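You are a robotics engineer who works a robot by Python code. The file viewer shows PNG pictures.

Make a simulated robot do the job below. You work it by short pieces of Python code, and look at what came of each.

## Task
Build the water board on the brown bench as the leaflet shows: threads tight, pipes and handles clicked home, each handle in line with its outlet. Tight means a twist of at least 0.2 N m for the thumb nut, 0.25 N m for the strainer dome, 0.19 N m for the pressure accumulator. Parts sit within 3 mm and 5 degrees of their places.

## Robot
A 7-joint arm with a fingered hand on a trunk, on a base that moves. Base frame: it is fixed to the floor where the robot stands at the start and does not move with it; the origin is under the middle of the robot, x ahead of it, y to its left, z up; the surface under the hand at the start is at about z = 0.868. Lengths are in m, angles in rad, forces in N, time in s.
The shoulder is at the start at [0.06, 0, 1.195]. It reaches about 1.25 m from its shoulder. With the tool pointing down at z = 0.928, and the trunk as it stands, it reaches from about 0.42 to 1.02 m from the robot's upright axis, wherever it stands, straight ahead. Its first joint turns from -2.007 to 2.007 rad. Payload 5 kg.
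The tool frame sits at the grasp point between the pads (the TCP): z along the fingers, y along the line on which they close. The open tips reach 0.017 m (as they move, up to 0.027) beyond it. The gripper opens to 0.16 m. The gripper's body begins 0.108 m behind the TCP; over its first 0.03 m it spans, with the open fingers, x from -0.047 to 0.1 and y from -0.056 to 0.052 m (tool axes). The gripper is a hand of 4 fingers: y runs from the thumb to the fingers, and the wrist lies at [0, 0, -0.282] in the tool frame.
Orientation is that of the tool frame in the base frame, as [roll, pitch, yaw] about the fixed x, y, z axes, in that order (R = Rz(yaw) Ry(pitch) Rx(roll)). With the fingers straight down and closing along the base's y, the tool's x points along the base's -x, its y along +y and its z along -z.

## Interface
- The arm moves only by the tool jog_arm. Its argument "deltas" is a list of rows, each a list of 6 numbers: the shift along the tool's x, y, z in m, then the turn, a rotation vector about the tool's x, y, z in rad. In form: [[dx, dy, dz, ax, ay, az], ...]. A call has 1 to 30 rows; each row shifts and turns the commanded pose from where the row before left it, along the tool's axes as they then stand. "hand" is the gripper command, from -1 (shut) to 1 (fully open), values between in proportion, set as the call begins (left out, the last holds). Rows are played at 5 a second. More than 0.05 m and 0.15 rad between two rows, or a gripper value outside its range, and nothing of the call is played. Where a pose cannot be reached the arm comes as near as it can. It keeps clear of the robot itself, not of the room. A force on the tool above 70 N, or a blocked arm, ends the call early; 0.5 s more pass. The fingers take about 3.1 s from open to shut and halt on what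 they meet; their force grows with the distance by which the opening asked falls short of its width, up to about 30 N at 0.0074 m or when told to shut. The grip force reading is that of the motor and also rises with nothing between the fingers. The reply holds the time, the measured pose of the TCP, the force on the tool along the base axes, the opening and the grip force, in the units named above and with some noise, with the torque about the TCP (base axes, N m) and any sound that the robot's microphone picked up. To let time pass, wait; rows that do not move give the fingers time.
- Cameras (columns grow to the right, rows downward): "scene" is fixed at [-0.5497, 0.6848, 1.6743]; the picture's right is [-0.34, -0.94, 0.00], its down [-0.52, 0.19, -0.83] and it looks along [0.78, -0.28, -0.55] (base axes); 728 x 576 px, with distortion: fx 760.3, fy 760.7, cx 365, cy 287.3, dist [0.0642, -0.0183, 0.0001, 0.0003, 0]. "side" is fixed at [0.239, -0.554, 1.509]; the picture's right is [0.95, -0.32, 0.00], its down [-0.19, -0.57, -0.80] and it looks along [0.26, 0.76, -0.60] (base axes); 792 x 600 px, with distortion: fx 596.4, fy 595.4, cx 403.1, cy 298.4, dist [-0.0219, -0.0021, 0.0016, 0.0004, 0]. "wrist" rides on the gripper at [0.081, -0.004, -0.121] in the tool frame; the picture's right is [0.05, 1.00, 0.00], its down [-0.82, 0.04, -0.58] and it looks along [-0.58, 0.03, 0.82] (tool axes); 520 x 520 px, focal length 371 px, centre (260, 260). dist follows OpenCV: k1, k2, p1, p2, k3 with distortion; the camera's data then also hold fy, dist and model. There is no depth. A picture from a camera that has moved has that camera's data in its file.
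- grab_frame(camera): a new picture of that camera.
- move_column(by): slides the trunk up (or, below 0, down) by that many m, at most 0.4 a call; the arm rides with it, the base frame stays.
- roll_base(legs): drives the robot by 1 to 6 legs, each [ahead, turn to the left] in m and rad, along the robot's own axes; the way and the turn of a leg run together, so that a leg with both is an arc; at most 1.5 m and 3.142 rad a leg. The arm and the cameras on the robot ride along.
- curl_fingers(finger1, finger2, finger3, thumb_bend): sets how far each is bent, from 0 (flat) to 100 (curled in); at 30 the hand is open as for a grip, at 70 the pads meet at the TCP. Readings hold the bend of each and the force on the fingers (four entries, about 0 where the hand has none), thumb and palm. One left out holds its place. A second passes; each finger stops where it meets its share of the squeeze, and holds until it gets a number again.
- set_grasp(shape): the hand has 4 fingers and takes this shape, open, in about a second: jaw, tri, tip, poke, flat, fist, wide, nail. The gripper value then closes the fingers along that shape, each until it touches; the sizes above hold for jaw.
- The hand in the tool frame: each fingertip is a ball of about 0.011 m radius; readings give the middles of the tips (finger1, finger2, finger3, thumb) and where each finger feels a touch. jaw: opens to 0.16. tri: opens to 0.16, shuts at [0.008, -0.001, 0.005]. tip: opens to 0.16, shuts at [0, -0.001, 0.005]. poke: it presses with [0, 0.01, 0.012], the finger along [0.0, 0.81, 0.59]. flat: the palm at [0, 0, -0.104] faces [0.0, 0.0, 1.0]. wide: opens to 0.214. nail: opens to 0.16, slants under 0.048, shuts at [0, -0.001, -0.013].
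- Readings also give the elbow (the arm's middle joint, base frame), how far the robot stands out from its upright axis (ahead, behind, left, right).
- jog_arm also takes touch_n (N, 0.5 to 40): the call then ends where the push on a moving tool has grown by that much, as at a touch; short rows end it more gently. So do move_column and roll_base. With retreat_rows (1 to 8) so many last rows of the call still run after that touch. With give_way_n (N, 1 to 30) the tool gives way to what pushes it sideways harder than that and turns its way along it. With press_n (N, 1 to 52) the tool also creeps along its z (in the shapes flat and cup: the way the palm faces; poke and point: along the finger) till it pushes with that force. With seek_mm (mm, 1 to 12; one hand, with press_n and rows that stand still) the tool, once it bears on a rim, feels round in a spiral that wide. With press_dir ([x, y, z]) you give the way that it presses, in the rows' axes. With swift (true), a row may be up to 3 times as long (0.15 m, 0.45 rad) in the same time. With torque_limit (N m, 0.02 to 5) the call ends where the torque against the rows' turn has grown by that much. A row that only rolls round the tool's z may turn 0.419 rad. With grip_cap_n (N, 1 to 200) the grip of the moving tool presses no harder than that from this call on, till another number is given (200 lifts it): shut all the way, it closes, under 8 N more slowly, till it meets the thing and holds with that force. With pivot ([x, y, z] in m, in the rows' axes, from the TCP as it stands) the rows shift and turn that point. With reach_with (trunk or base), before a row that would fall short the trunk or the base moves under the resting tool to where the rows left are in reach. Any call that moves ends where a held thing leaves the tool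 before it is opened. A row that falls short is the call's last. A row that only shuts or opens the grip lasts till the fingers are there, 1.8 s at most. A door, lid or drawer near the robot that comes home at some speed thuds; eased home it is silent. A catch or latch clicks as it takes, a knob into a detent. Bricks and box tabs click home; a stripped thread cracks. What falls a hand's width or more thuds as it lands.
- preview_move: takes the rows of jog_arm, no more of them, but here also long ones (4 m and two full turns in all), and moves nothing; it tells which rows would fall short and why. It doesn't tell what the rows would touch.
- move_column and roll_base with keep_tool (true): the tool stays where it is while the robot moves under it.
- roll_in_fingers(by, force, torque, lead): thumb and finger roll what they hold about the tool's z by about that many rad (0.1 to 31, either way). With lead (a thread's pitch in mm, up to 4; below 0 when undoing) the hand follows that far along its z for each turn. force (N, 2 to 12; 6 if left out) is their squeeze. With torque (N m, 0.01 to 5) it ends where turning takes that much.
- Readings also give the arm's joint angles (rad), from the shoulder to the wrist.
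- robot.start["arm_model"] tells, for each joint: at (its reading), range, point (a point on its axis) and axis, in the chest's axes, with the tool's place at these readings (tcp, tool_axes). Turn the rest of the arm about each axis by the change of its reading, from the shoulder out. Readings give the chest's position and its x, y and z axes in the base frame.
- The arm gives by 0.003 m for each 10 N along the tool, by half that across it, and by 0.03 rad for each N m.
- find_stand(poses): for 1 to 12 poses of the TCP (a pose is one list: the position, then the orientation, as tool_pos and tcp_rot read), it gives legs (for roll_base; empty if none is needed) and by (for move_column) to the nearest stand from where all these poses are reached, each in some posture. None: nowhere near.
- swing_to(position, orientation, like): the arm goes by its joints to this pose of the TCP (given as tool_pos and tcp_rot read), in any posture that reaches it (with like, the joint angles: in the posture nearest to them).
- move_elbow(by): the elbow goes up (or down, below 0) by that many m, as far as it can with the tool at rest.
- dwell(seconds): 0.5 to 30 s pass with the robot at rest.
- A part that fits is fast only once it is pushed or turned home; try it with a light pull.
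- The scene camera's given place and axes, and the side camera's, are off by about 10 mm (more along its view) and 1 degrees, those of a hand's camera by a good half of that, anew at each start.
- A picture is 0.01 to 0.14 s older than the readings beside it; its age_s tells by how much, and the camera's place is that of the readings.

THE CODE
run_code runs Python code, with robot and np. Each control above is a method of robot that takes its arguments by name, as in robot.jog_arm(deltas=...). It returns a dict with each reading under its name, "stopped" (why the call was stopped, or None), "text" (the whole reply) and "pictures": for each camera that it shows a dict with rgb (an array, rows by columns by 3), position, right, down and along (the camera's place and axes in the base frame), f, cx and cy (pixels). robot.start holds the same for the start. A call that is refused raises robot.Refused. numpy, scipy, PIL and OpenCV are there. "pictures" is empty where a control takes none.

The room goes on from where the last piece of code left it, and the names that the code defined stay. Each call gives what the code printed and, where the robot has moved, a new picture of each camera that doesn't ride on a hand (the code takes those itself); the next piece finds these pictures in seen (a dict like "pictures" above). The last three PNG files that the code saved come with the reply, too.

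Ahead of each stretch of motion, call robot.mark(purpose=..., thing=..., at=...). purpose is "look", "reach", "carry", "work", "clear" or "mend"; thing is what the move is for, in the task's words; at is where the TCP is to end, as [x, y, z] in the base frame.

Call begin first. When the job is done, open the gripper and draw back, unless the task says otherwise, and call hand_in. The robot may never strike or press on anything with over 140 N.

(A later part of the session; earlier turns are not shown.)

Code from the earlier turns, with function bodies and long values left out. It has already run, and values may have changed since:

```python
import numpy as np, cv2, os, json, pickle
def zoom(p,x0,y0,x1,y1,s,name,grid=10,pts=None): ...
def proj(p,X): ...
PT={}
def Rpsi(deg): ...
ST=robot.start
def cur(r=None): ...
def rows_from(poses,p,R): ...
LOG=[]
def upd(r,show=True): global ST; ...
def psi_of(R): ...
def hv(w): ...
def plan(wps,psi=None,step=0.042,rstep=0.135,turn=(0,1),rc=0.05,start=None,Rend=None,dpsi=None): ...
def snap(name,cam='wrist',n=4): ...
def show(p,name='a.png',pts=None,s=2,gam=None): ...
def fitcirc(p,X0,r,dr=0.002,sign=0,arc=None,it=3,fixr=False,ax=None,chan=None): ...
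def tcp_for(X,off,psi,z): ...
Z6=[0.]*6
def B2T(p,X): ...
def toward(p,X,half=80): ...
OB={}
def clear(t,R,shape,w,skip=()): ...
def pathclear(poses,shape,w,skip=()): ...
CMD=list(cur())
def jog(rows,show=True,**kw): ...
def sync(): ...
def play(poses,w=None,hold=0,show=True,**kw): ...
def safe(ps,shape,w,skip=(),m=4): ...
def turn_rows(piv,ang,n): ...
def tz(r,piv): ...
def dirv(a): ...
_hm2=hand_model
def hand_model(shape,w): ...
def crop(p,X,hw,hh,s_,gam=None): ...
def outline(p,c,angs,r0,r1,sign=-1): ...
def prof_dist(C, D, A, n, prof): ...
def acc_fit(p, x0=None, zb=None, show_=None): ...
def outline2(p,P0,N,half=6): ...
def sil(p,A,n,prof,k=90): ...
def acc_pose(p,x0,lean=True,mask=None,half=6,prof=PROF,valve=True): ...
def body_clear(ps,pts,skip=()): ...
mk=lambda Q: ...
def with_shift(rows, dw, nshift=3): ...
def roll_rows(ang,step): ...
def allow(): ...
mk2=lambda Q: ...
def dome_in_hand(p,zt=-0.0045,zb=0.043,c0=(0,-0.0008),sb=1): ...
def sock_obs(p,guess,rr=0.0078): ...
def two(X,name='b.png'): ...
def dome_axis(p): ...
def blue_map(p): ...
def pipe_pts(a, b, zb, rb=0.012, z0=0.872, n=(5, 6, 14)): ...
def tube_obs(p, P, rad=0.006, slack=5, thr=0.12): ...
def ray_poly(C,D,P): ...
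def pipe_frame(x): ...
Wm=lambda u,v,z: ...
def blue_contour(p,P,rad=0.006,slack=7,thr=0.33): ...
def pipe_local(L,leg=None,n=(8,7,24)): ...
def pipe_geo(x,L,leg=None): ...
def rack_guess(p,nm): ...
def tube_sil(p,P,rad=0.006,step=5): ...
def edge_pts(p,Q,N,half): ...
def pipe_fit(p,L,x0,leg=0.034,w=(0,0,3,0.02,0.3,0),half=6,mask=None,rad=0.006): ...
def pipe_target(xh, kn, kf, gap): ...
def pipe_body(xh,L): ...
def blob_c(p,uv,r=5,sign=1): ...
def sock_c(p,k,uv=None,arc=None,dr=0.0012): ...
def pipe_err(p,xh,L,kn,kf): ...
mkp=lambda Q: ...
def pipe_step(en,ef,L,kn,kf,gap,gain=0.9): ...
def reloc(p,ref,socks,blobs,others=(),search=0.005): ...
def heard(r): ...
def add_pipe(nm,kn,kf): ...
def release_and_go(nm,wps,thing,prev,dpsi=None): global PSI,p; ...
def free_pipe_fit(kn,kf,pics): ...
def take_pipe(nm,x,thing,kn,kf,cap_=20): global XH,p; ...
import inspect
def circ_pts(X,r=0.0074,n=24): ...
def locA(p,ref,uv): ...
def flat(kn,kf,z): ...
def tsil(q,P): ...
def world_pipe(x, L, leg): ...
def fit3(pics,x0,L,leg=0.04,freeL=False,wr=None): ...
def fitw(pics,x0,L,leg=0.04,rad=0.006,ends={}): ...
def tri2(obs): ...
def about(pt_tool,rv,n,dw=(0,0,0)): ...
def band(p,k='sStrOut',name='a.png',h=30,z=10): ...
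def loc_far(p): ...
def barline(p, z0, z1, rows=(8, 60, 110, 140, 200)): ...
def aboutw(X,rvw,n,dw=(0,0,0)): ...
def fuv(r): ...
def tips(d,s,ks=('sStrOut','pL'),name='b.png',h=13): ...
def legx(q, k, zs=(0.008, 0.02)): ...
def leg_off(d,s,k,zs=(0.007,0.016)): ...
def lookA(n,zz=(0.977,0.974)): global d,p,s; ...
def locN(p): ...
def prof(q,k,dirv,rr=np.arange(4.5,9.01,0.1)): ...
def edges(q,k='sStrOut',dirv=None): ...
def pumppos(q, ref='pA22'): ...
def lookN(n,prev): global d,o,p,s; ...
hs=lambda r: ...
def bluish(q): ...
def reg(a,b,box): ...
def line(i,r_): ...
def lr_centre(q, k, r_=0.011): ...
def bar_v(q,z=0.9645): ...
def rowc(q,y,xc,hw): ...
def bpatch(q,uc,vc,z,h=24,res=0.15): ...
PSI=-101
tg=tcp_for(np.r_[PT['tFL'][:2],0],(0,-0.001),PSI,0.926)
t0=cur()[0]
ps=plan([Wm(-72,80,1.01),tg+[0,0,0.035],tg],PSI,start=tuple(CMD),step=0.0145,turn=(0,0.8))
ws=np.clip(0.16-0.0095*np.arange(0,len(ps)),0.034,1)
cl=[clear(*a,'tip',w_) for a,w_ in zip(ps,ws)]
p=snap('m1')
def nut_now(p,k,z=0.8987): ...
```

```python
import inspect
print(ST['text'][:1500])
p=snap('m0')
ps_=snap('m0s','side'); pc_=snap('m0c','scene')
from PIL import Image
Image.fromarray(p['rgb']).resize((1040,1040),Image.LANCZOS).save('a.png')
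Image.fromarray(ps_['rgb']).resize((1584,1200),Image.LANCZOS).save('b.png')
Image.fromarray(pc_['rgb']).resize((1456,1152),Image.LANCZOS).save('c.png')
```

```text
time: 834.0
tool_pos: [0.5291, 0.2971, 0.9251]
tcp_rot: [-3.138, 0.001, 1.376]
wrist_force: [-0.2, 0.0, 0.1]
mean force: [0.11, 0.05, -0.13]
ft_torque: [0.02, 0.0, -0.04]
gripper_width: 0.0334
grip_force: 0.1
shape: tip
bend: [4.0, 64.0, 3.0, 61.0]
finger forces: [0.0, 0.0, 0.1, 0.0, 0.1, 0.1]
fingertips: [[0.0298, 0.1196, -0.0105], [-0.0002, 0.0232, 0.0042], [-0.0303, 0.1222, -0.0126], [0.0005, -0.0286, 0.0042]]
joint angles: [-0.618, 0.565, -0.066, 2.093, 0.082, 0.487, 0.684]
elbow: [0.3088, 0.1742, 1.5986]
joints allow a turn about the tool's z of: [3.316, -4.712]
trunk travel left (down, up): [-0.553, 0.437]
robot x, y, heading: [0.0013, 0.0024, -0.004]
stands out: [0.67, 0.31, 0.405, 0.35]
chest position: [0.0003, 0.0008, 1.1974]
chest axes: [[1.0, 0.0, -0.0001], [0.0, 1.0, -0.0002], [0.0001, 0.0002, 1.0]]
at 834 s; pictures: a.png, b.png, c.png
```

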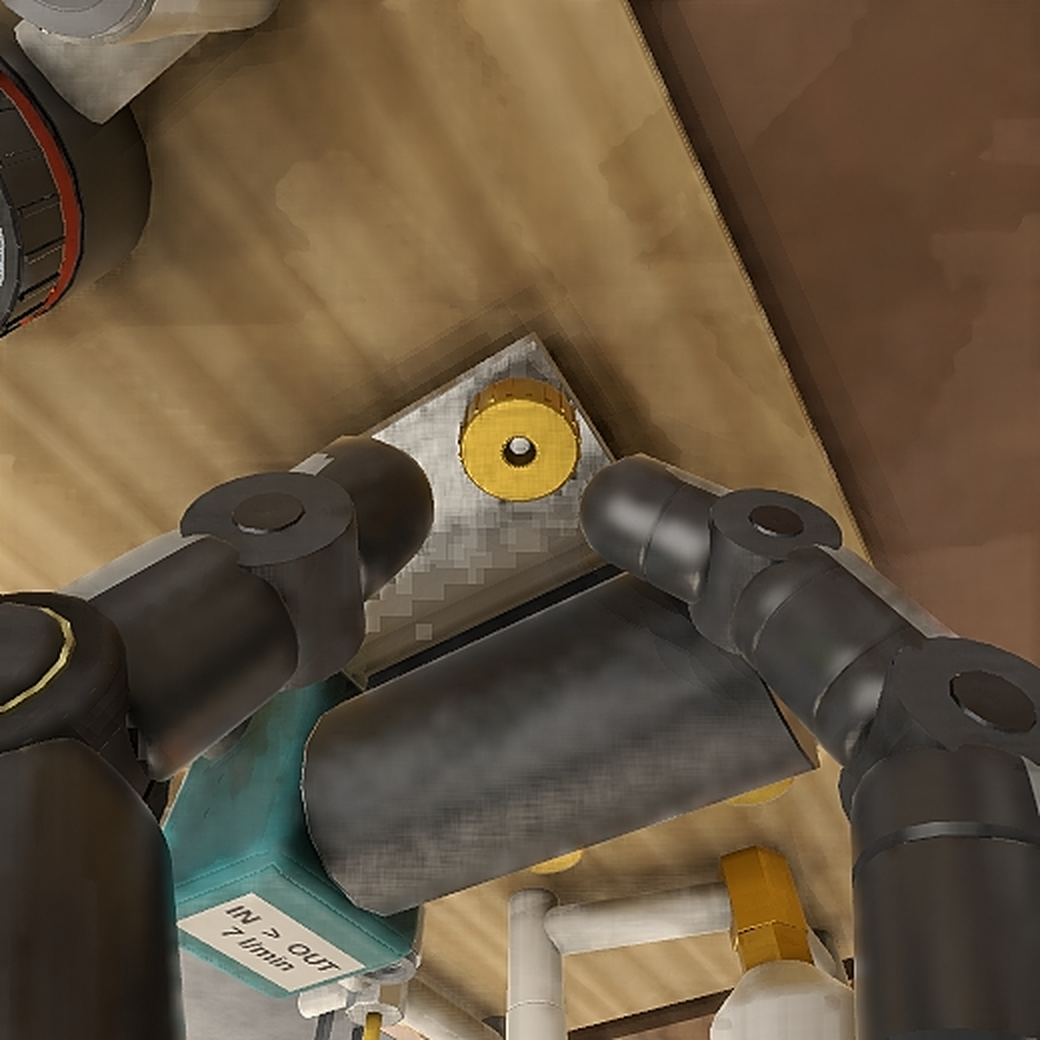

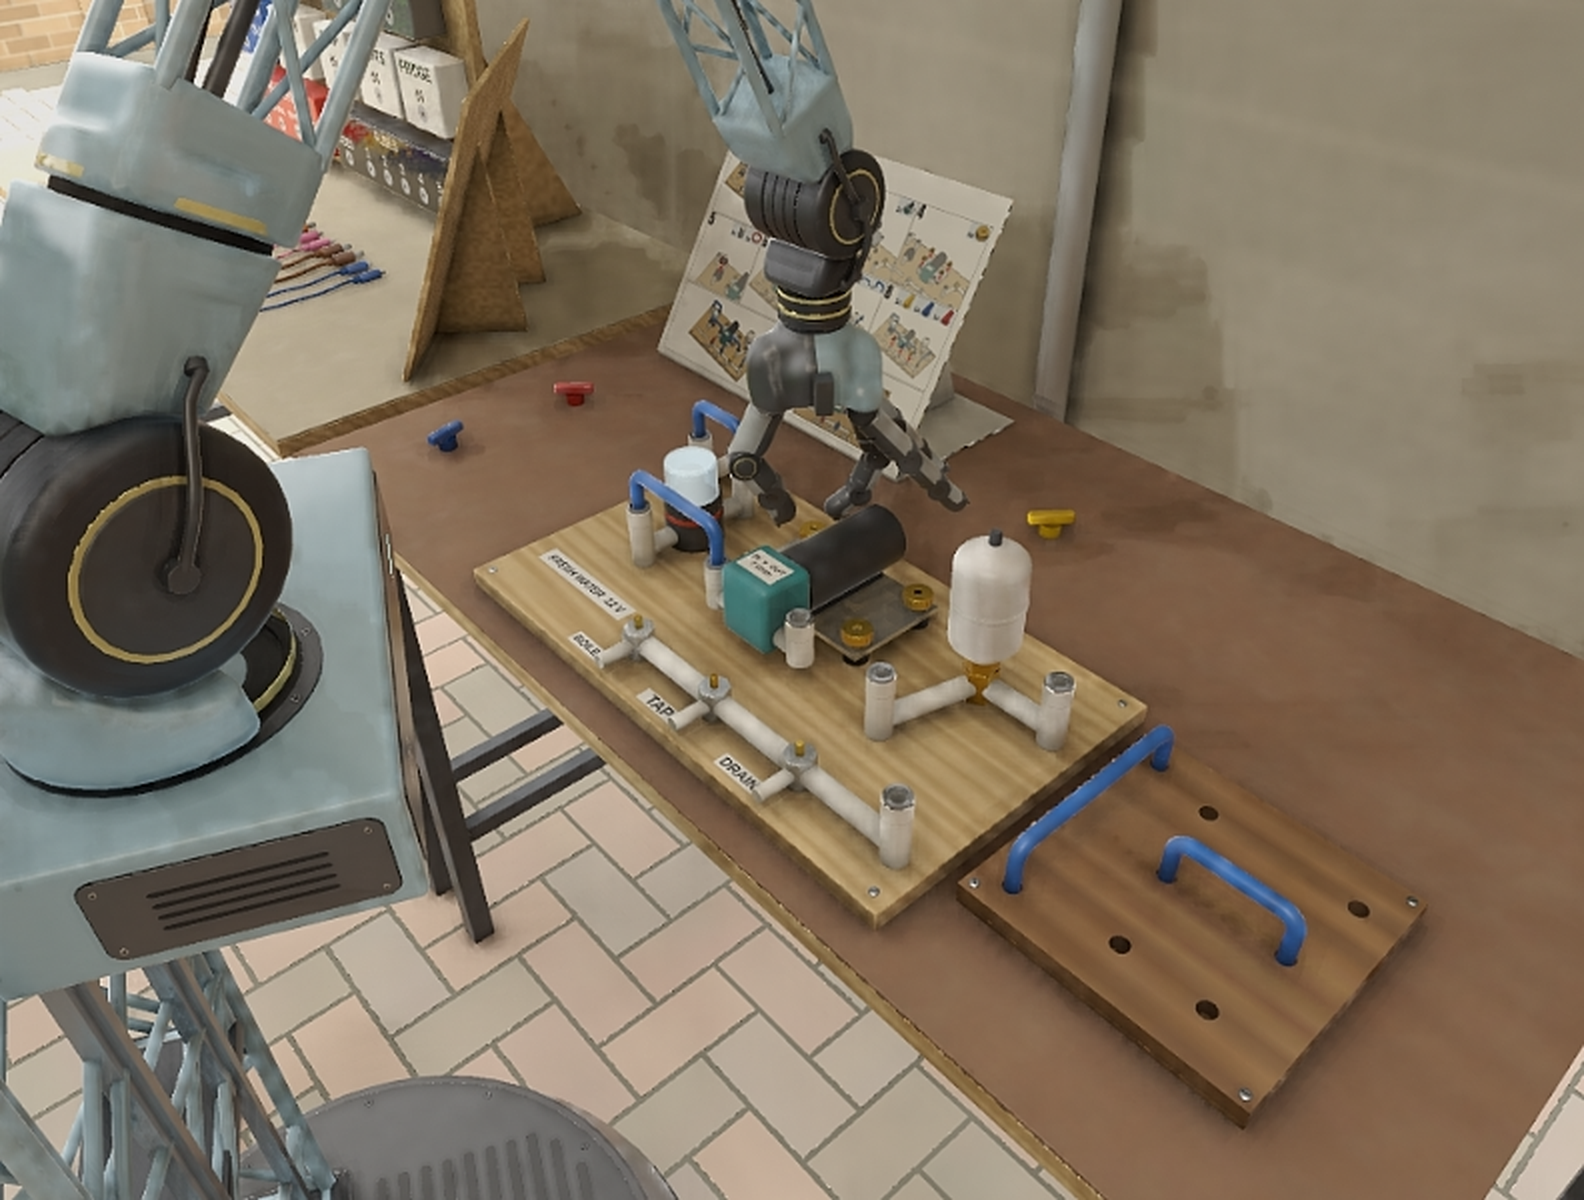

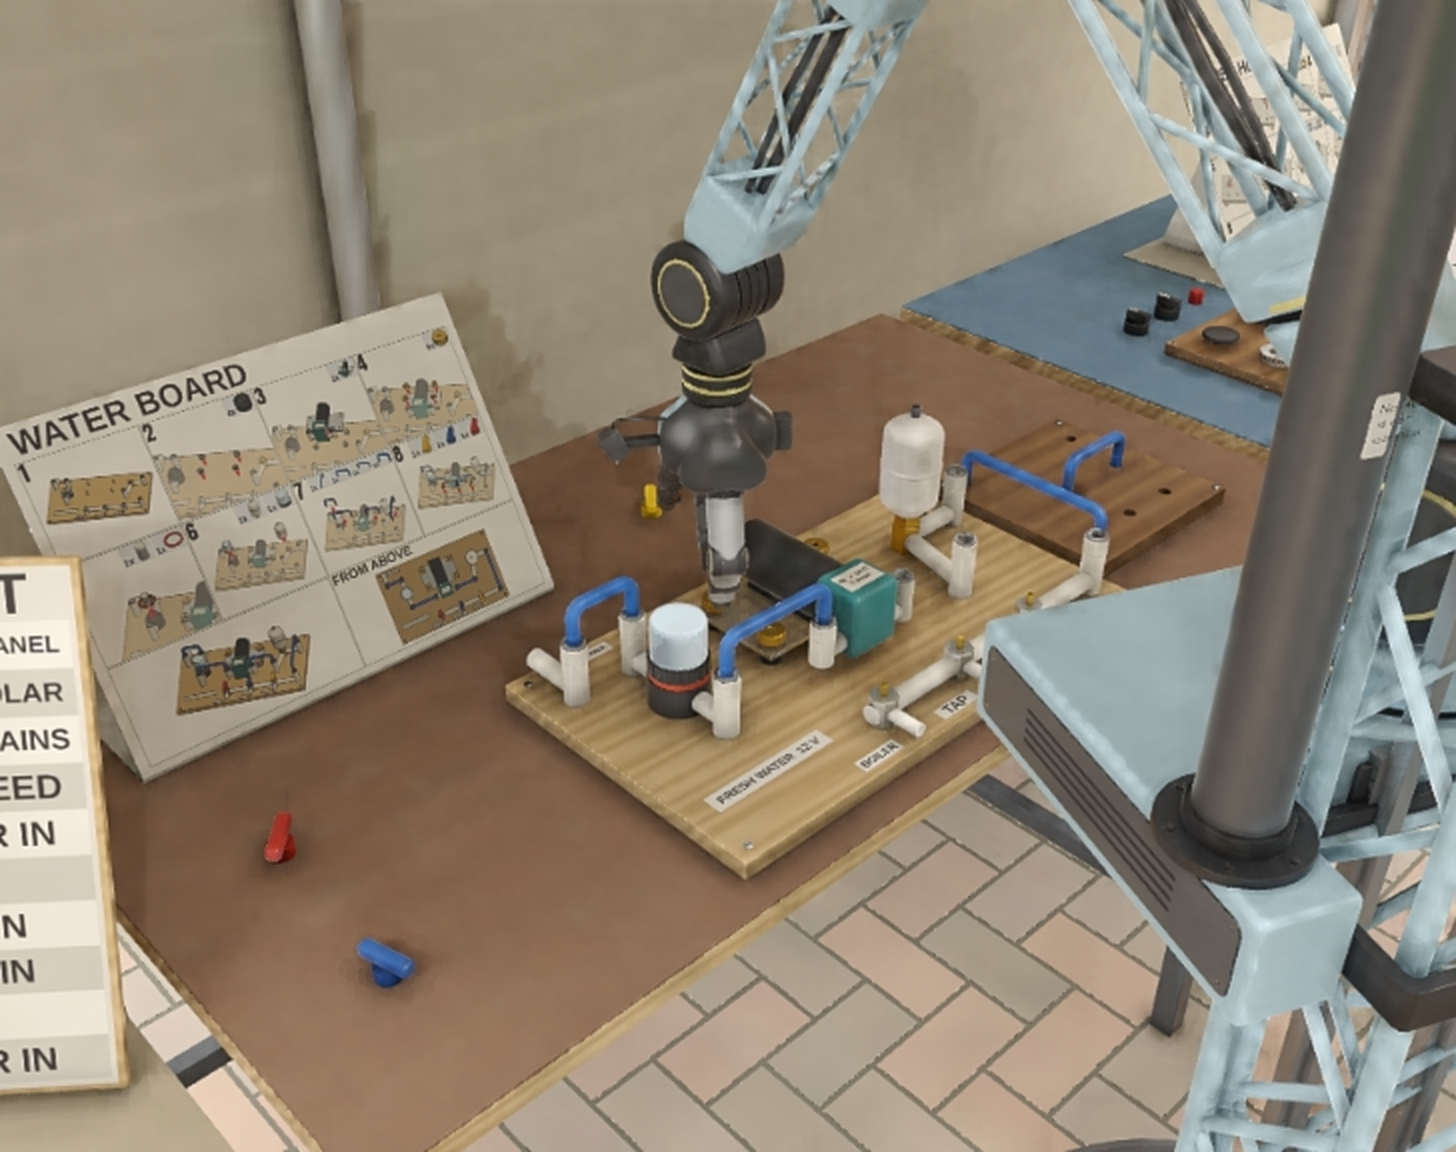

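```python
print(len(LOG))
X=np.array(PT['stFL'][:2])
for i,r in enumerate(LOG):
    t=np.array(r['tool_pos'])
    if np.linalg.norm(t[:2]-X)<0.006 and t[2]<0.912 and r.get('shape') in('tip','nail'):
        print(line(i,r)) if False else line(i,r)
```

```text
317
at 834 s; pictures: none, as the robot has not moved
```

```python
for k in ['stFL','stFR','stNL','stNR','tFL','tFR']: print(k,np.round(PT[k],4))
for i,r in enumerate(LOG):
    t=np.array(r['tool_pos'])
    if np.linalg.norm(t[:2]-X)<0.012 and t[2]<0.93:
        print(i,np.round(t,4),round(psi_of(cur(r)[1]),1),r.get('shape'),r['gripper_width'],r['finger forces'],r['ft_torque'],r['stopped'])
```

```text
stFL [0.529  0.298  0.8957]
stFR [0.5813 0.1765 0.8958]
stNL [0.4625 0.2695 0.8957]
stNR [0.515  0.1484 0.8958]
tFL [0.529  0.298  0.8983]
tFR [0.5813 0.1765 0.8983]
28 [0.5306 0.2993 0.9236] -120.0 tip 0.0166 [0.1, 5.4, 0.0, 0.1, 5.0, 0.0] [-0.01, -0.03, 0.06] None
29 [0.5309 0.3007 0.8902] -120.0 tip 0.0166 [0.0, 5.5, 0.0, 0.1, 5.1, 0.0] [-0.03, -0.02, -0.01] None
30 [0.5312 0.3009 0.8902] -120.0 tip 0.0343 [0.1, 0.1, 0.1, 0.0, 0.0, 0.0] [0.0, 0.02, 0.05] None
91 [0.5276 0.295  0.9243] -48.2 tip 0.021 [0.1, 5.7, 0.0, 0.0, 5.6, 0.0] [-0.02, 0.01, 0.0] None
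92 [0.5316 0.2989 0.9158] -48.3 tip 0.021 [0.0, 5.6, 0.0, 0.1, 5.6, 0.1] [-0.03, 0.0, -0.02] None
93 [0.5275 0.2965 0.9157] -48.3 tip 0.021 [0.0, 5.7, 0.0, 0.0, 5.5, 0.0] [0.01, -0.01, -0.01] None
94 [0.5295 0.2967 0.9085] -48.3 tip 0.0205 [0.0, 6.0, 0.1, 0.0, 7.0, 0.0] [0.03, -0.01, -0.03] stopped in row 6: the force on the tool changed by as much as was asked; the commanded pose now lies on the row's line, as far along as the tool got
95 [0.5296 0.2968 0.9082] -96.6 tip 0.0201 [0.1, 5.2, 0.1, 0.0, 7.3, 0.0] [0.0, 0.0, 0.04] None
96 [0.5294 0.2959 0.9046] -72.1 tip 0.0287 [0.0, 0.0, 0.1, 0.0, 0.0, 0.0] [-0.01, 0.01, -0.02] None
98 [0.5304 0.297  0.9051] -72.2 tip 0.0291 [0.0, 0.0, 0.0, 0.1, 0.9, 0.0] [0.02, 0.05, 0.0] None
101 [0.5284 0.2984 0.9052] -72.3 tip 0.0291 [0.0, 0.0, 0.1, 0.1, 0.0, 0.0] [-0.03, 0.02, 0.0] None
102 [0.5298 0.2969 0.9058] -45.7 tip 0.0303 [0.0, 0.0, 0.0, 0.0, 0.0, 0.0] [-0.01, 0.01, 0.01] None
103 [0.5297 0.2969 0.9056] -46.2 tip 0.0215 [0.1, 16.0, 0.0, 0.1, 15.8, 0.0] [-0.07, 0.03, -0.11] None
104 [0.5312 0.297  0.9081] -102.7 tip 0.0212 [0.0, 15.4, 0.1, 0.0, 19.1, 0.1] [-0.01, 0.07, 0.27] None
316 [0.5291 0.2971 0.9251] -101.2 tip 0.0334 [0.0, 0.0, 0.1, 0.0, 0.1, 0.1] [0.02, 0.0, -0.04] None
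at 834 s; pictures: none, as the robot has not moved
```

```python
robot.mark(purpose='mend',thing='thumb nut (far left), slackened to recentre the pump',at=[0.5293,0.2975,0.9045])
sync()
r=jog([[0.0003,0.0003,0.011,0,0,0],[0.0002,0.0002,0.0095,0,0,0],Z6],hand=hv(0.032))
p=snap('m1'); xh,xr=nut_now(p,'stFL')
```

```text
t 835.1 p [0.5309 0.2975 0.9069] psi -101.2 z [-0.0037 -0.0003 -1.    ] F [-0.1, 0.5, 0.4] T [0.01, 0.03, 0.0] w 0.0307 g 0.1 stop: None
   extra {"joints allow a turn about the tool's z of": [3.316, -4.712]}
   meas-cmd [1.3 0.  2.3] [0. 0. 0.]
rim [ 1.5 -1.   5.8] hole [ 1.3 -1.1  5.8] 3.4
at 835 s; pictures: scene, side, a.png
```

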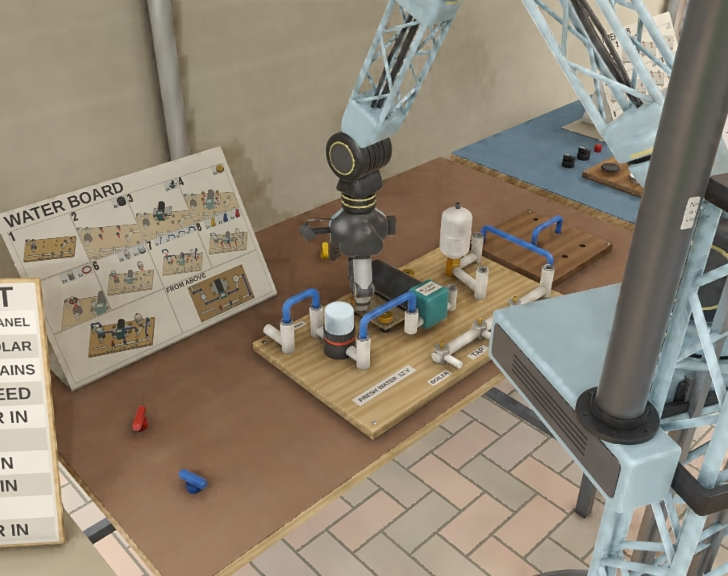

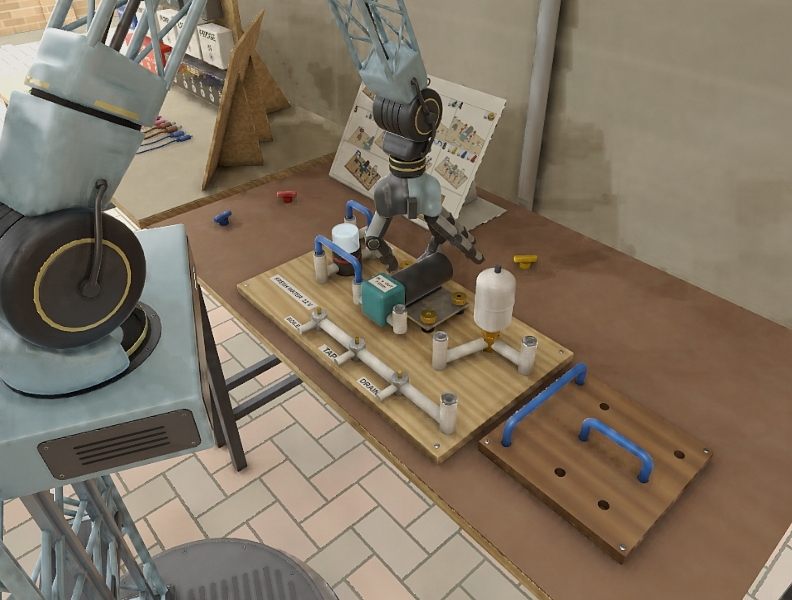

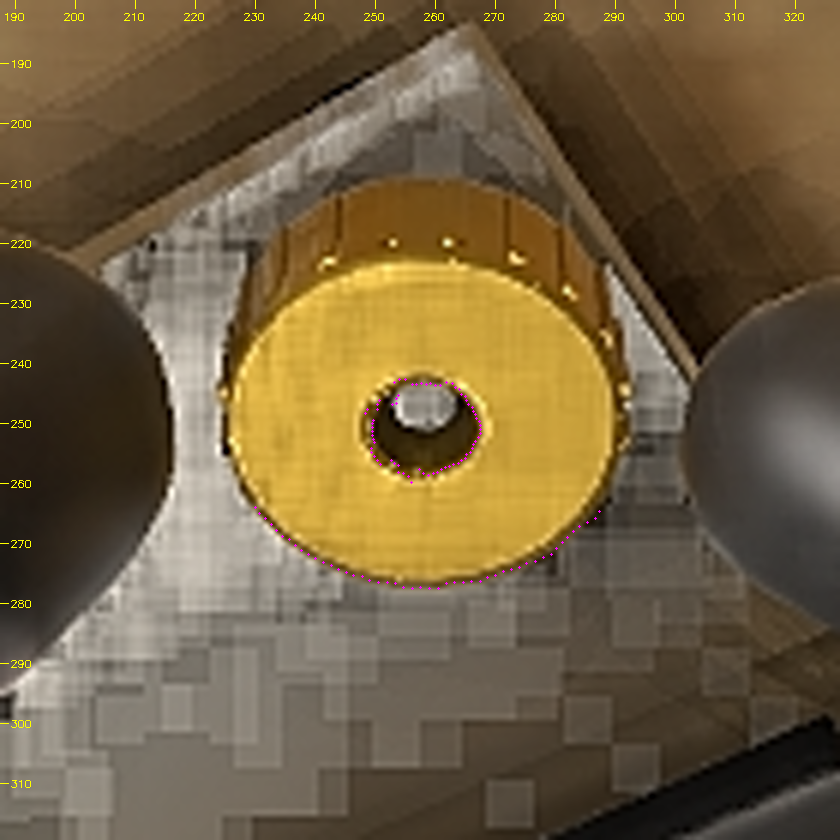

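```python
r=jog([[0.0012,0,0.0015,0,0,0]]+[Z6]*5,hand=-1,grip_cap_n=20)
piv=np.array([0,-0.001])
print(r['finger forces'],r['fingertips'],tz(r,piv))
p=snap('m2'); xh,xr=nut_now(p,'stFL')
```

```text
t 836.8 p [0.5298 0.2987 0.9029] psi -100.9 z [-0.0025  0.0005 -1.    ] F [-1.9, 1.9, 0.1] T [0.04, 0.0, 0.11] w 0.0207 g 20.3 stop: None
   extra {'mean force': [-0.44, 0.57, 0.3], 'touch': [None, [-0.0023, 0.0124, 0.0057], None, [-0.0001, -0.0121, 0.004]], "joints allow a turn about the tool's z of": [3.316, -4.712]}
   meas-cmd [-0.4  0.  -0.8] [-0.001  0.001 -0.004]
[0.0, 18.1, 0.0, 0.0, 19.1, 0.0] [[0.0295, 0.1046, 0.0001], [-0.0001, 0.019, 0.0065], [-0.0306, 0.1041, 0.0], [0.0005, -0.0228, 0.0042]] 0.1104823862358721
rim [-0.5 -1.   4.2] hole [-0.6 -1.1  4.2] 3.4
at 837 s; pictures: scene, side, a.png
```

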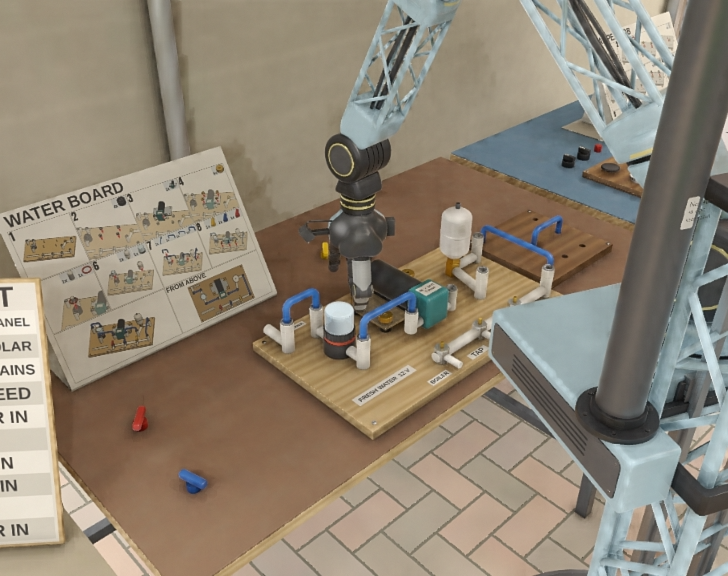

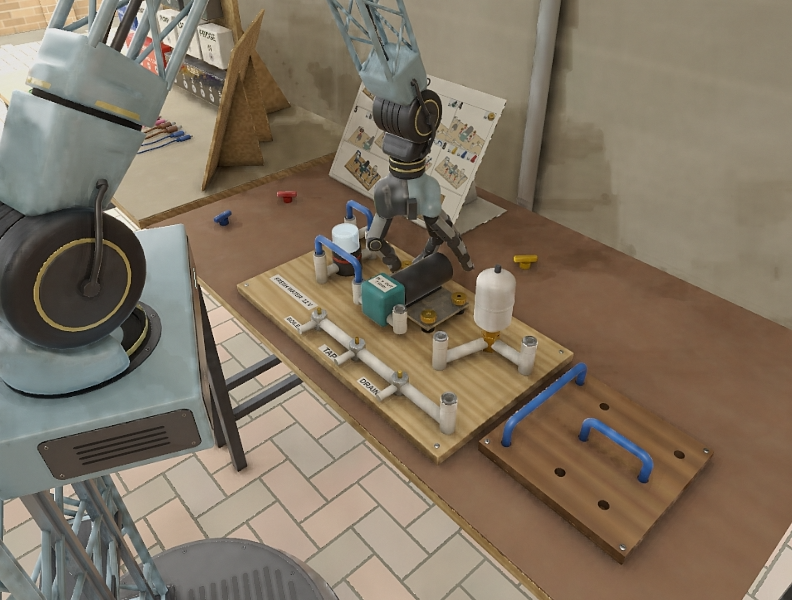

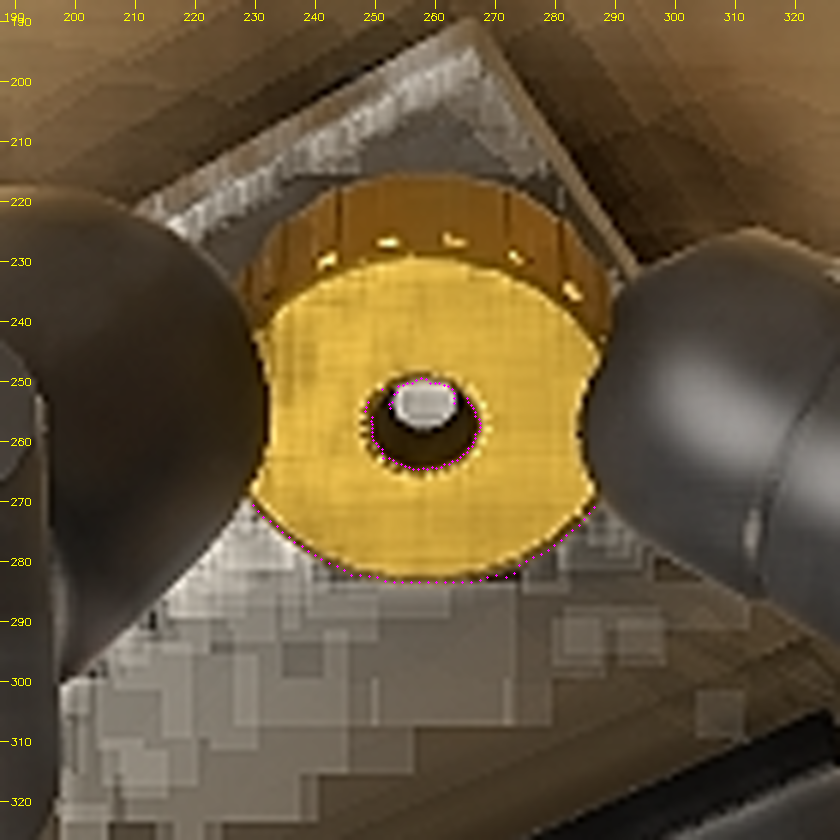

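```python
piv=np.array([-0.0003,-0.001])
for ang in (0.45,0.55):
    r=jog(turn_rows(piv,-ang,5),torque_limit=0.6)
    print('tz',round(tz(r,piv),3),r['finger forces'],r['touch'] if 'touch' in r else None,heard(r))
    if r['stopped']: break
p=snap('m3'); xh,xr=nut_now(p,'stFL')
```

```text
t 838.1 p [0.5302 0.2983 0.9037] psi -75.8 z [-0.0045 -0.0011 -1.    ] F [-1.8, 0.0, -0.5] T [0.0, -0.04, -0.18] w 0.0195 g 20.6 stop: None
   extra {'touch': [None, [0.0011, 0.0112, 0.0053], None, [-0.0008, -0.0135, 0.0043]], "joints allow a turn about the tool's z of": [3.665, -4.363]}
   meas-cmd [ 0.3 -0.8  0.2] [ 0.0013 -0.0007  0.009 ]
tz -0.179 [0.0, 16.7, 0.0, 0.1, 17.8, 0.0] [None, [0.0011, 0.0112, 0.0053], None, [-0.0008, -0.0135, 0.0043]] []
t 839.5 p [0.5299 0.2987 0.9041] psi -43.9 z [-0.0053 -0.0012 -1.    ] F [0.1, -1.3, -0.5] T [0.0, -0.01, -0.03] w 0.0195 g 19.6 stop: None
   extra {'touch': [None, [-0.0005, 0.0105, 0.0045], None, [-0.0007, -0.012, 0.0036]], "joints allow a turn about the tool's z of": [4.189, -3.84]}
   meas-cmd [ 0.3 -0.6  0.6] [ 0.0018  0.0006 -0.0013]
tz -0.031 [0.0, 16.3, 0.0, 0.0, 16.8, 0.0] [None, [-0.0005, 0.0105, 0.0045], None, [-0.0007, -0.012, 0.0036]] []
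rim [ 0.5 -1.5  4.3] hole [ 0.3 -1.6  4.3] 3.3
at 839 s; pictures: scene, side, a.png
```

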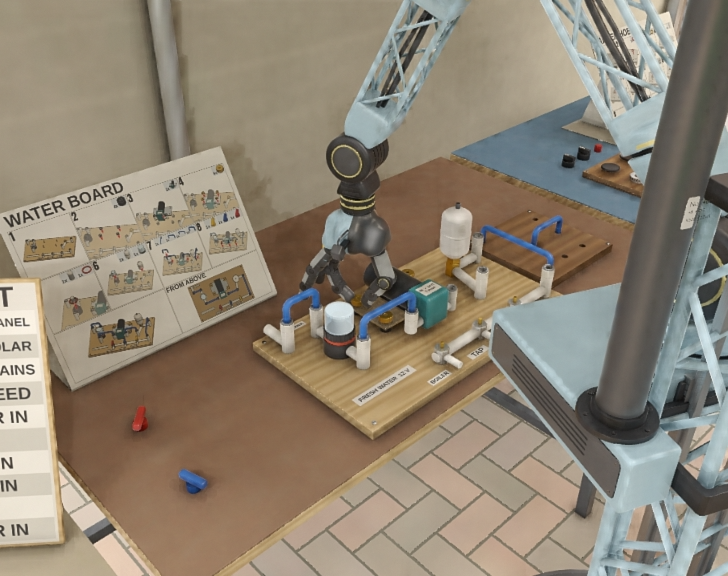

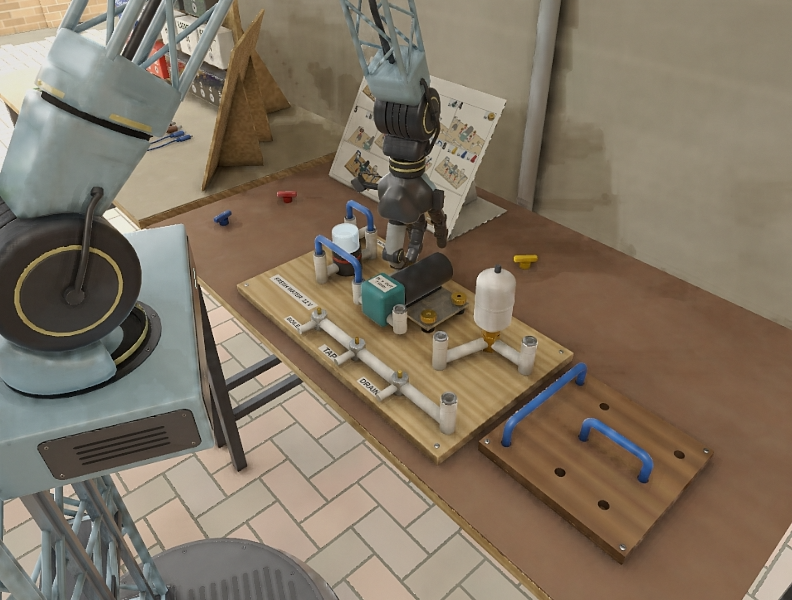

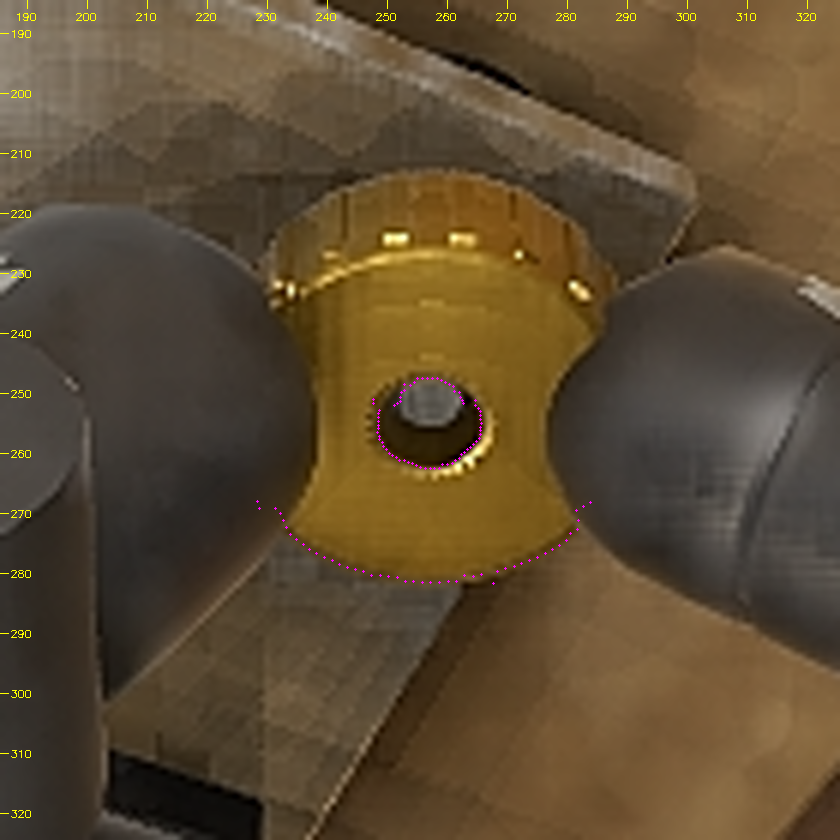

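```python
print(list(OB.keys()))
t,R=cur()
tgt=tcp_for(np.r_[PT['tFR'][:2],0.9],(0,-0.001),-94,0.925); print(tgt)
```

```text
['sTank', 'sStrIn', 'sStrOut', 'sAccIn', 'sAccOut', 'sMan', 'stFL', 'stNL', 'stFR', 'stNR', 'v1', 'v1s', 'v2', 'v2s', 'v3', 'v3s', 'str', 'neck', 'tee', 'teen', 'strpipe', 'tankpipe', 'accp1', 'accp2', 'man', 'v1o', 'v2o', 'v3o', 'red', 'yel', 'blue', 'pipeL', 'leg1L', 'leg2L', 'pipeB', 'leg1B', 'leg2B', 'board', 'rack', 'wall', 'leafbase', 'leaflet', 'wallpipe', 'motor', 'motorend', 'head', 'plate', 'pL', 'pR', 'pLp', 'oring', 'screen', 'acc', 'accv', 'dome', 'collar', 'pipeC', 'leg1C', 'leg2C', 'pipeA', 'leg1A', 'leg2A']
[0.5823 0.1765 0.925 ]
at 839 s; pictures: none, as the robot has not moved
```

```python
t,R=cur()
wps=[t+[0,0,0.07],np.r_[tgt[:2],t[2]+0.07],tgt]
ps=plan(wps,-94,step=0.035,turn=(0.15,0.8),rc=0.03,start=tuple(CMD))
for sk in [('stFL','stFR','plate')]:
    print([clear(a,A,'tip',0.034,sk) for a,A in ps])
    print([clear(a,A,'tip+',0.034,sk) for a,A in ps])
```

```text
[(11.9, 'motor'), (21.3, 'motor'), (27.9, 'motor'), (21.3, 'motor'), (14.0, 'motor'), (12.3, 'motor'), (16.7, 'motor'), (22.8, 'motor'), (15.1, 'motor'), (10.5, 'motor')]
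[(11.9, 'motor'), (21.3, 'motor'), (27.9, 'motor'), (21.3, 'motor'), (14.0, 'motor'), (12.3, 'motor'), (16.7, 'motor'), (22.8, 'motor'), (15.1, 'motor'), (10.5, 'motor')]
at 839 s; pictures: none, as the robot has not moved
```

```python
robot.mark(purpose='mend',thing='thumb nut (far right), slackened to recentre the pump',at=[float(tgt[0]),float(tgt[1]),0.9035])
wps=[t+[0,0,0.075],np.r_[tgt[:2],t[2]+0.075],tgt]
ps=plan(wps,-94,step=0.033,turn=(0.15,0.8),rc=0.03,start=tuple(CMD))
safe(ps,'tip',0.034,('stFL','stFR','plate'),6)
r=jog([Z6]*2+rows_from(ps,*CMD)+[Z6],hand=hv(0.034))
p=snap('m4'); xh,xr=nut_now(p,'tFR'); show(p,'b.png')
```

```text
clearance (8.1, 'motor')
t 843.6 p [0.5831 0.1773 0.9266] psi -93.9 z [-0.0038 -0.0027 -1.    ] F [-0.4, -0.3, -0.2] T [-0.02, 0.02, 0.01] w 0.0332 g 0.1 stop: None
   extra {"joints allow a turn about the tool's z of": [3.665, -4.363]}
   meas-cmd [0.8 0.8 1.6] [ 0.0036 -0.003  -0.001 ]
rim [-1.  -2.5 28.1] hole [-0.6 -2.4 28.1] 3.3
at 844 s; pictures: scene, side, a.png, b.png
```

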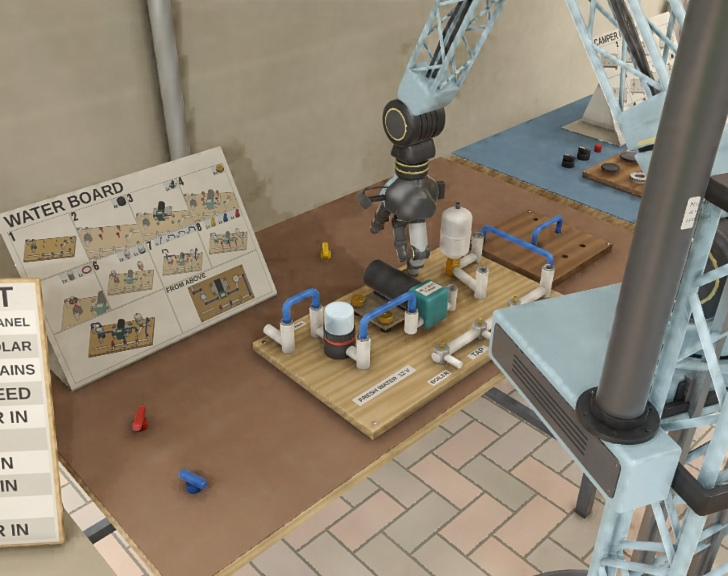

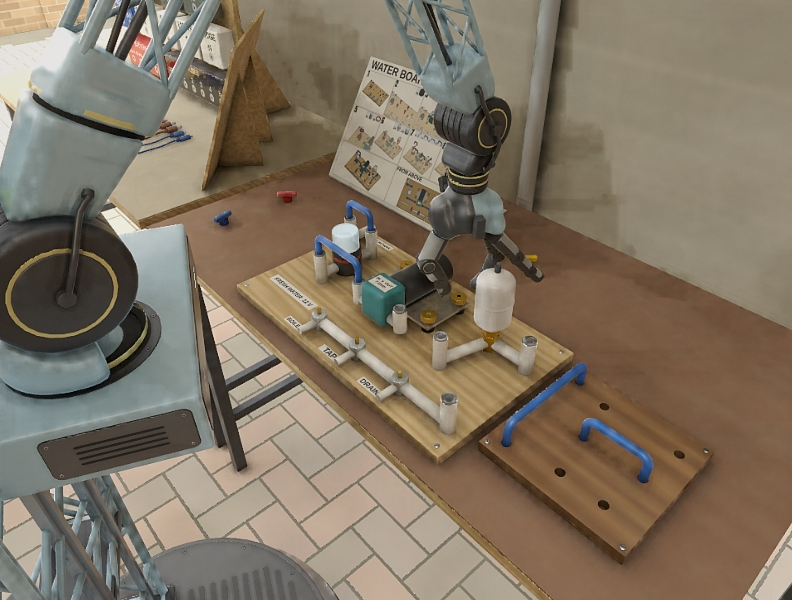

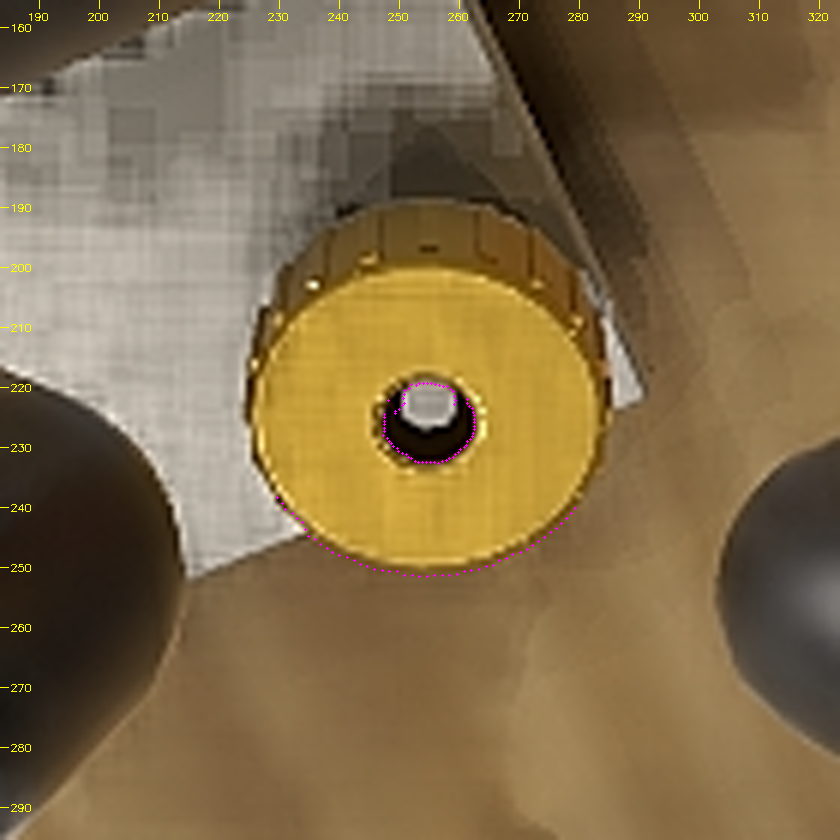

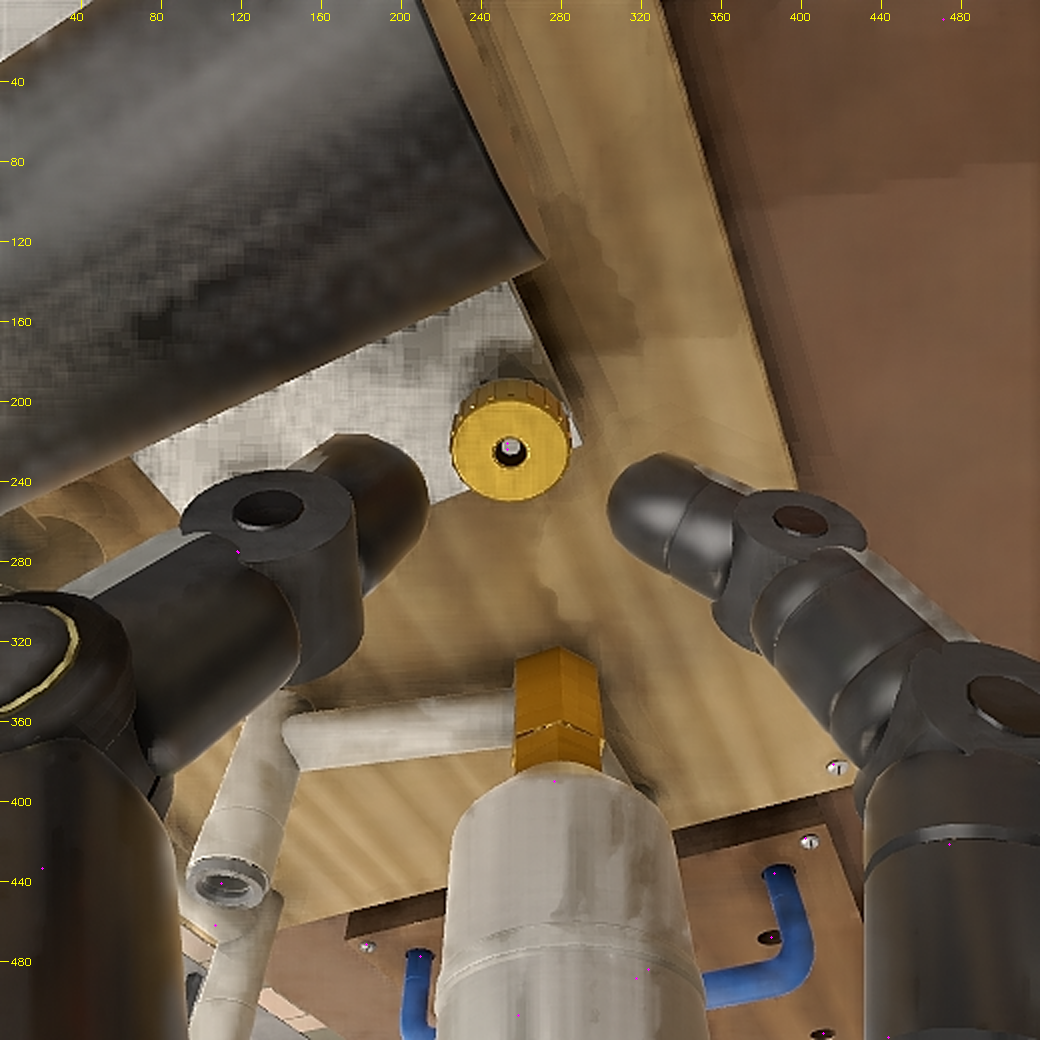

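```python
sync()
r=jog([[-0.0003,-0.0008,0.013,0,0,0],[-0.0003,-0.0006,0.0112,0,0,0],Z6],hand=hv(0.031))
p=snap('m5'); xh,xr=nut_now(p,'tFR')
```

```text
t 844.5 p [0.5811 0.1759 0.9033] psi -94.1 z [-0.0086 -0.0004 -1.    ] F [-1.4, -0.3, 3.0] T [0.04, 0.1, -0.01] w 0.0321 g 0.1 stop: None
   extra {"joints allow a turn about the tool's z of": [3.665, -4.363]}
   meas-cmd [-0.5 -0.8  0.9] [0.005 0.002 0.003]
rim [ 0.9 -0.3  3.9] hole [ 0.9 -0.1  3.9] 3.2
at 845 s; pictures: scene, side, a.png
```

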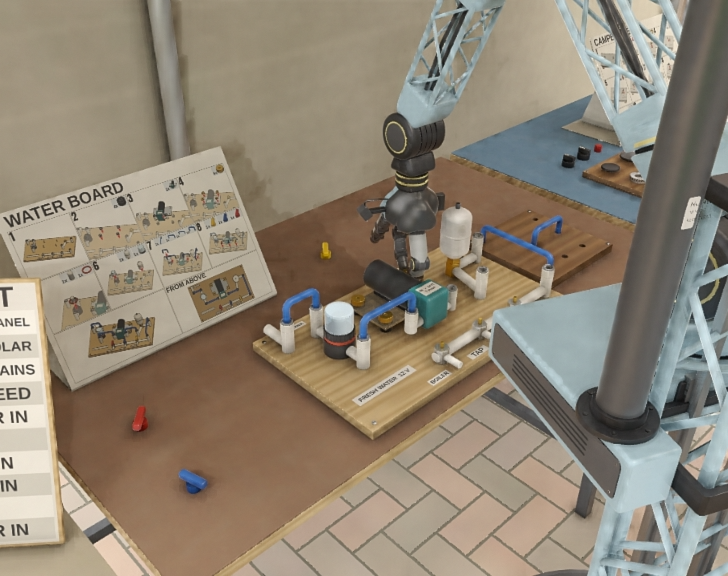

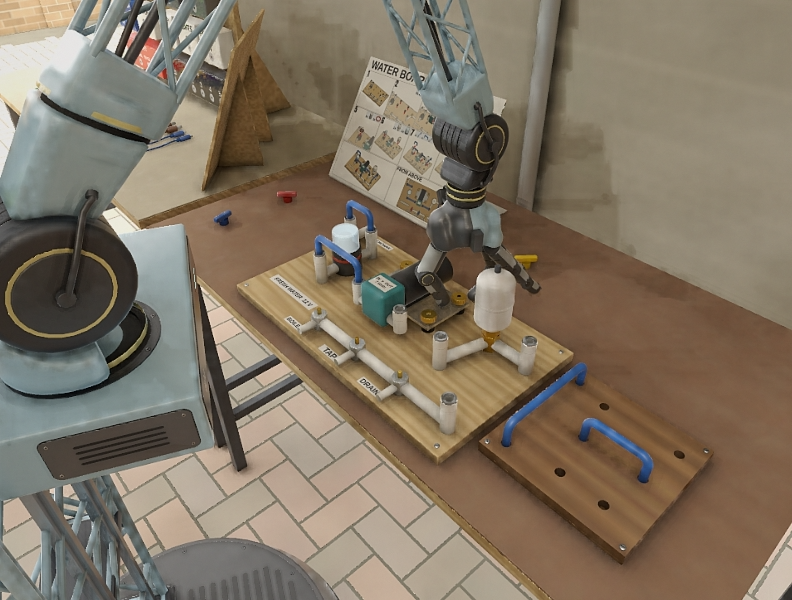

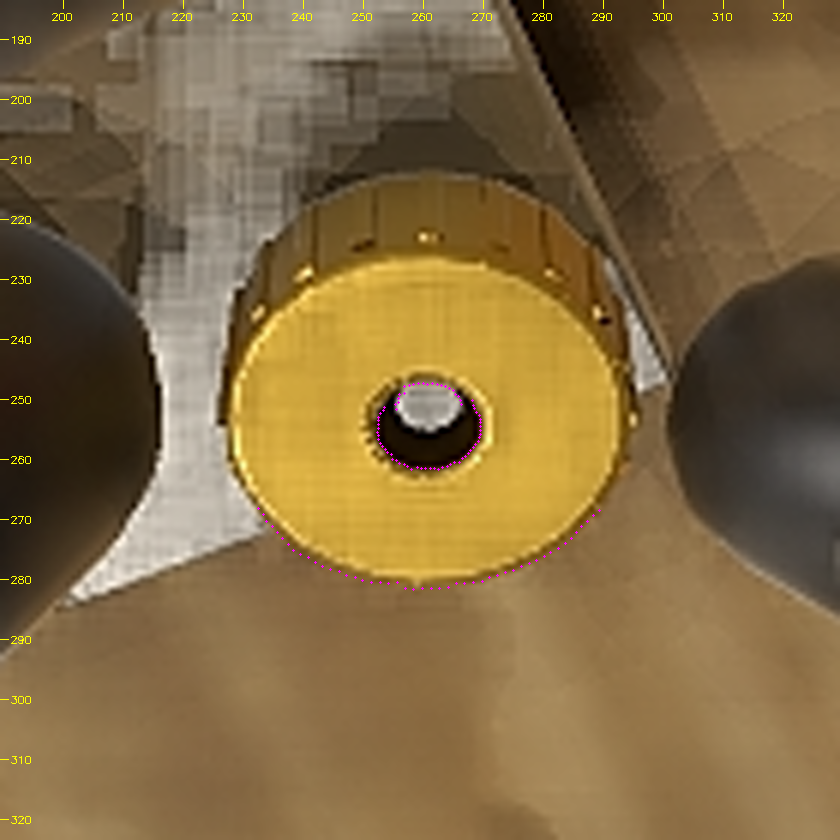

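```python
r=jog([[0.0007,0.0006,-0.0005,0,0,0]]+[Z6]*5,hand=-1,grip_cap_n=20)
piv=np.array([0,-0.001]); print(r['finger forces'],tz(r,piv))
p=snap('m6'); xh,xr=nut_now(p,'tFR')
if abs(xh[0])<0.0012 and min(r['finger forces'][1],r['finger forces'][4])>12:
    piv=np.array([xh[0]*0.7,-0.001])
    for ang in (0.45,0.58):
        r=jog(turn_rows(piv,-ang,5),torque_limit=0.6)
        print('tz',round(tz(r,piv),3),r['finger forces'],heard(r))
        if r['stopped']: break
    p=snap('m7'); xh,xr=nut_now(p,'tFR'); show(p,'b.png')
```

```text
t 846.8 p [0.5814 0.1763 0.9035] psi -93.9 z [-0.0038 -0.0027 -1.    ] F [0.2, 1.2, 0.9] T [0.0, 0.05, 0.02] w 0.0144 g 19.8 stop: None
   extra {'mean force': [-1.33, -0.67, 6.47], 'touch': [None, [0.0, 0.0103, 0.0058], None, [-0.0005, -0.012, 0.0034]], "joints allow a turn about the tool's z of": [3.665, -4.363]}
   meas-cmd [-0.7 -0.9  0.4] [-0.0013 -0.0005 -0.0017]
[0.0, 17.9, 0.1, 0.0, 18.9, 0.0] 0.01924702719398502
rim [-0.3 -1.3  5. ] hole [-0.2 -1.2  5. ] 3.3
t 848.3 p [0.5812 0.1748 0.9027] psi -68.0 z [-0.0048 -0.003  -1.    ] F [-0.4, -0.5, 3.2] T [0.0, 0.05, -0.07] w 0.0142 g 20.0 stop: None
   extra {'touch': [None, [-0.0004, 0.0126, 0.0068], None, [0.0009, -0.0127, 0.0053]], "joints allow a turn about the tool's z of": [4.014, -4.014]}
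   meas-cmd [-0.6 -2.6 -0.5] [ 0.0004 -0.0006 -0.0023]
tz -0.07 [0.0, 17.2, 0.1, 0.1, 22.0, 0.0] []
t 850.4 p [0.5826 0.1772 0.9036] psi -34.8 z [-0.0052 -0.0057 -1.    ] F [0.3, -0.8, 3.2] T [0.06, 0.01, 0.0] w 0.0161 g 20.1 stop: None
   extra {'touch': [None, [0.0006, 0.0109, 0.0047], None, [-0.0004, -0.0131, 0.0042]], "joints allow a turn about the tool's z of": [4.712, -3.316]}
   meas-cmd [1.4 0.  0.5] [ 0.0029 -0.0015 -0.0017]
tz -0.001 [0.0, 16.7, 0.0, 0.1, 19.5, 0.0] []
rim [ 0.  -1.4  4.3] hole [ 0.  -1.5  4.3] 3.3
at 850 s; pictures: scene, side, a.png, b.png
```

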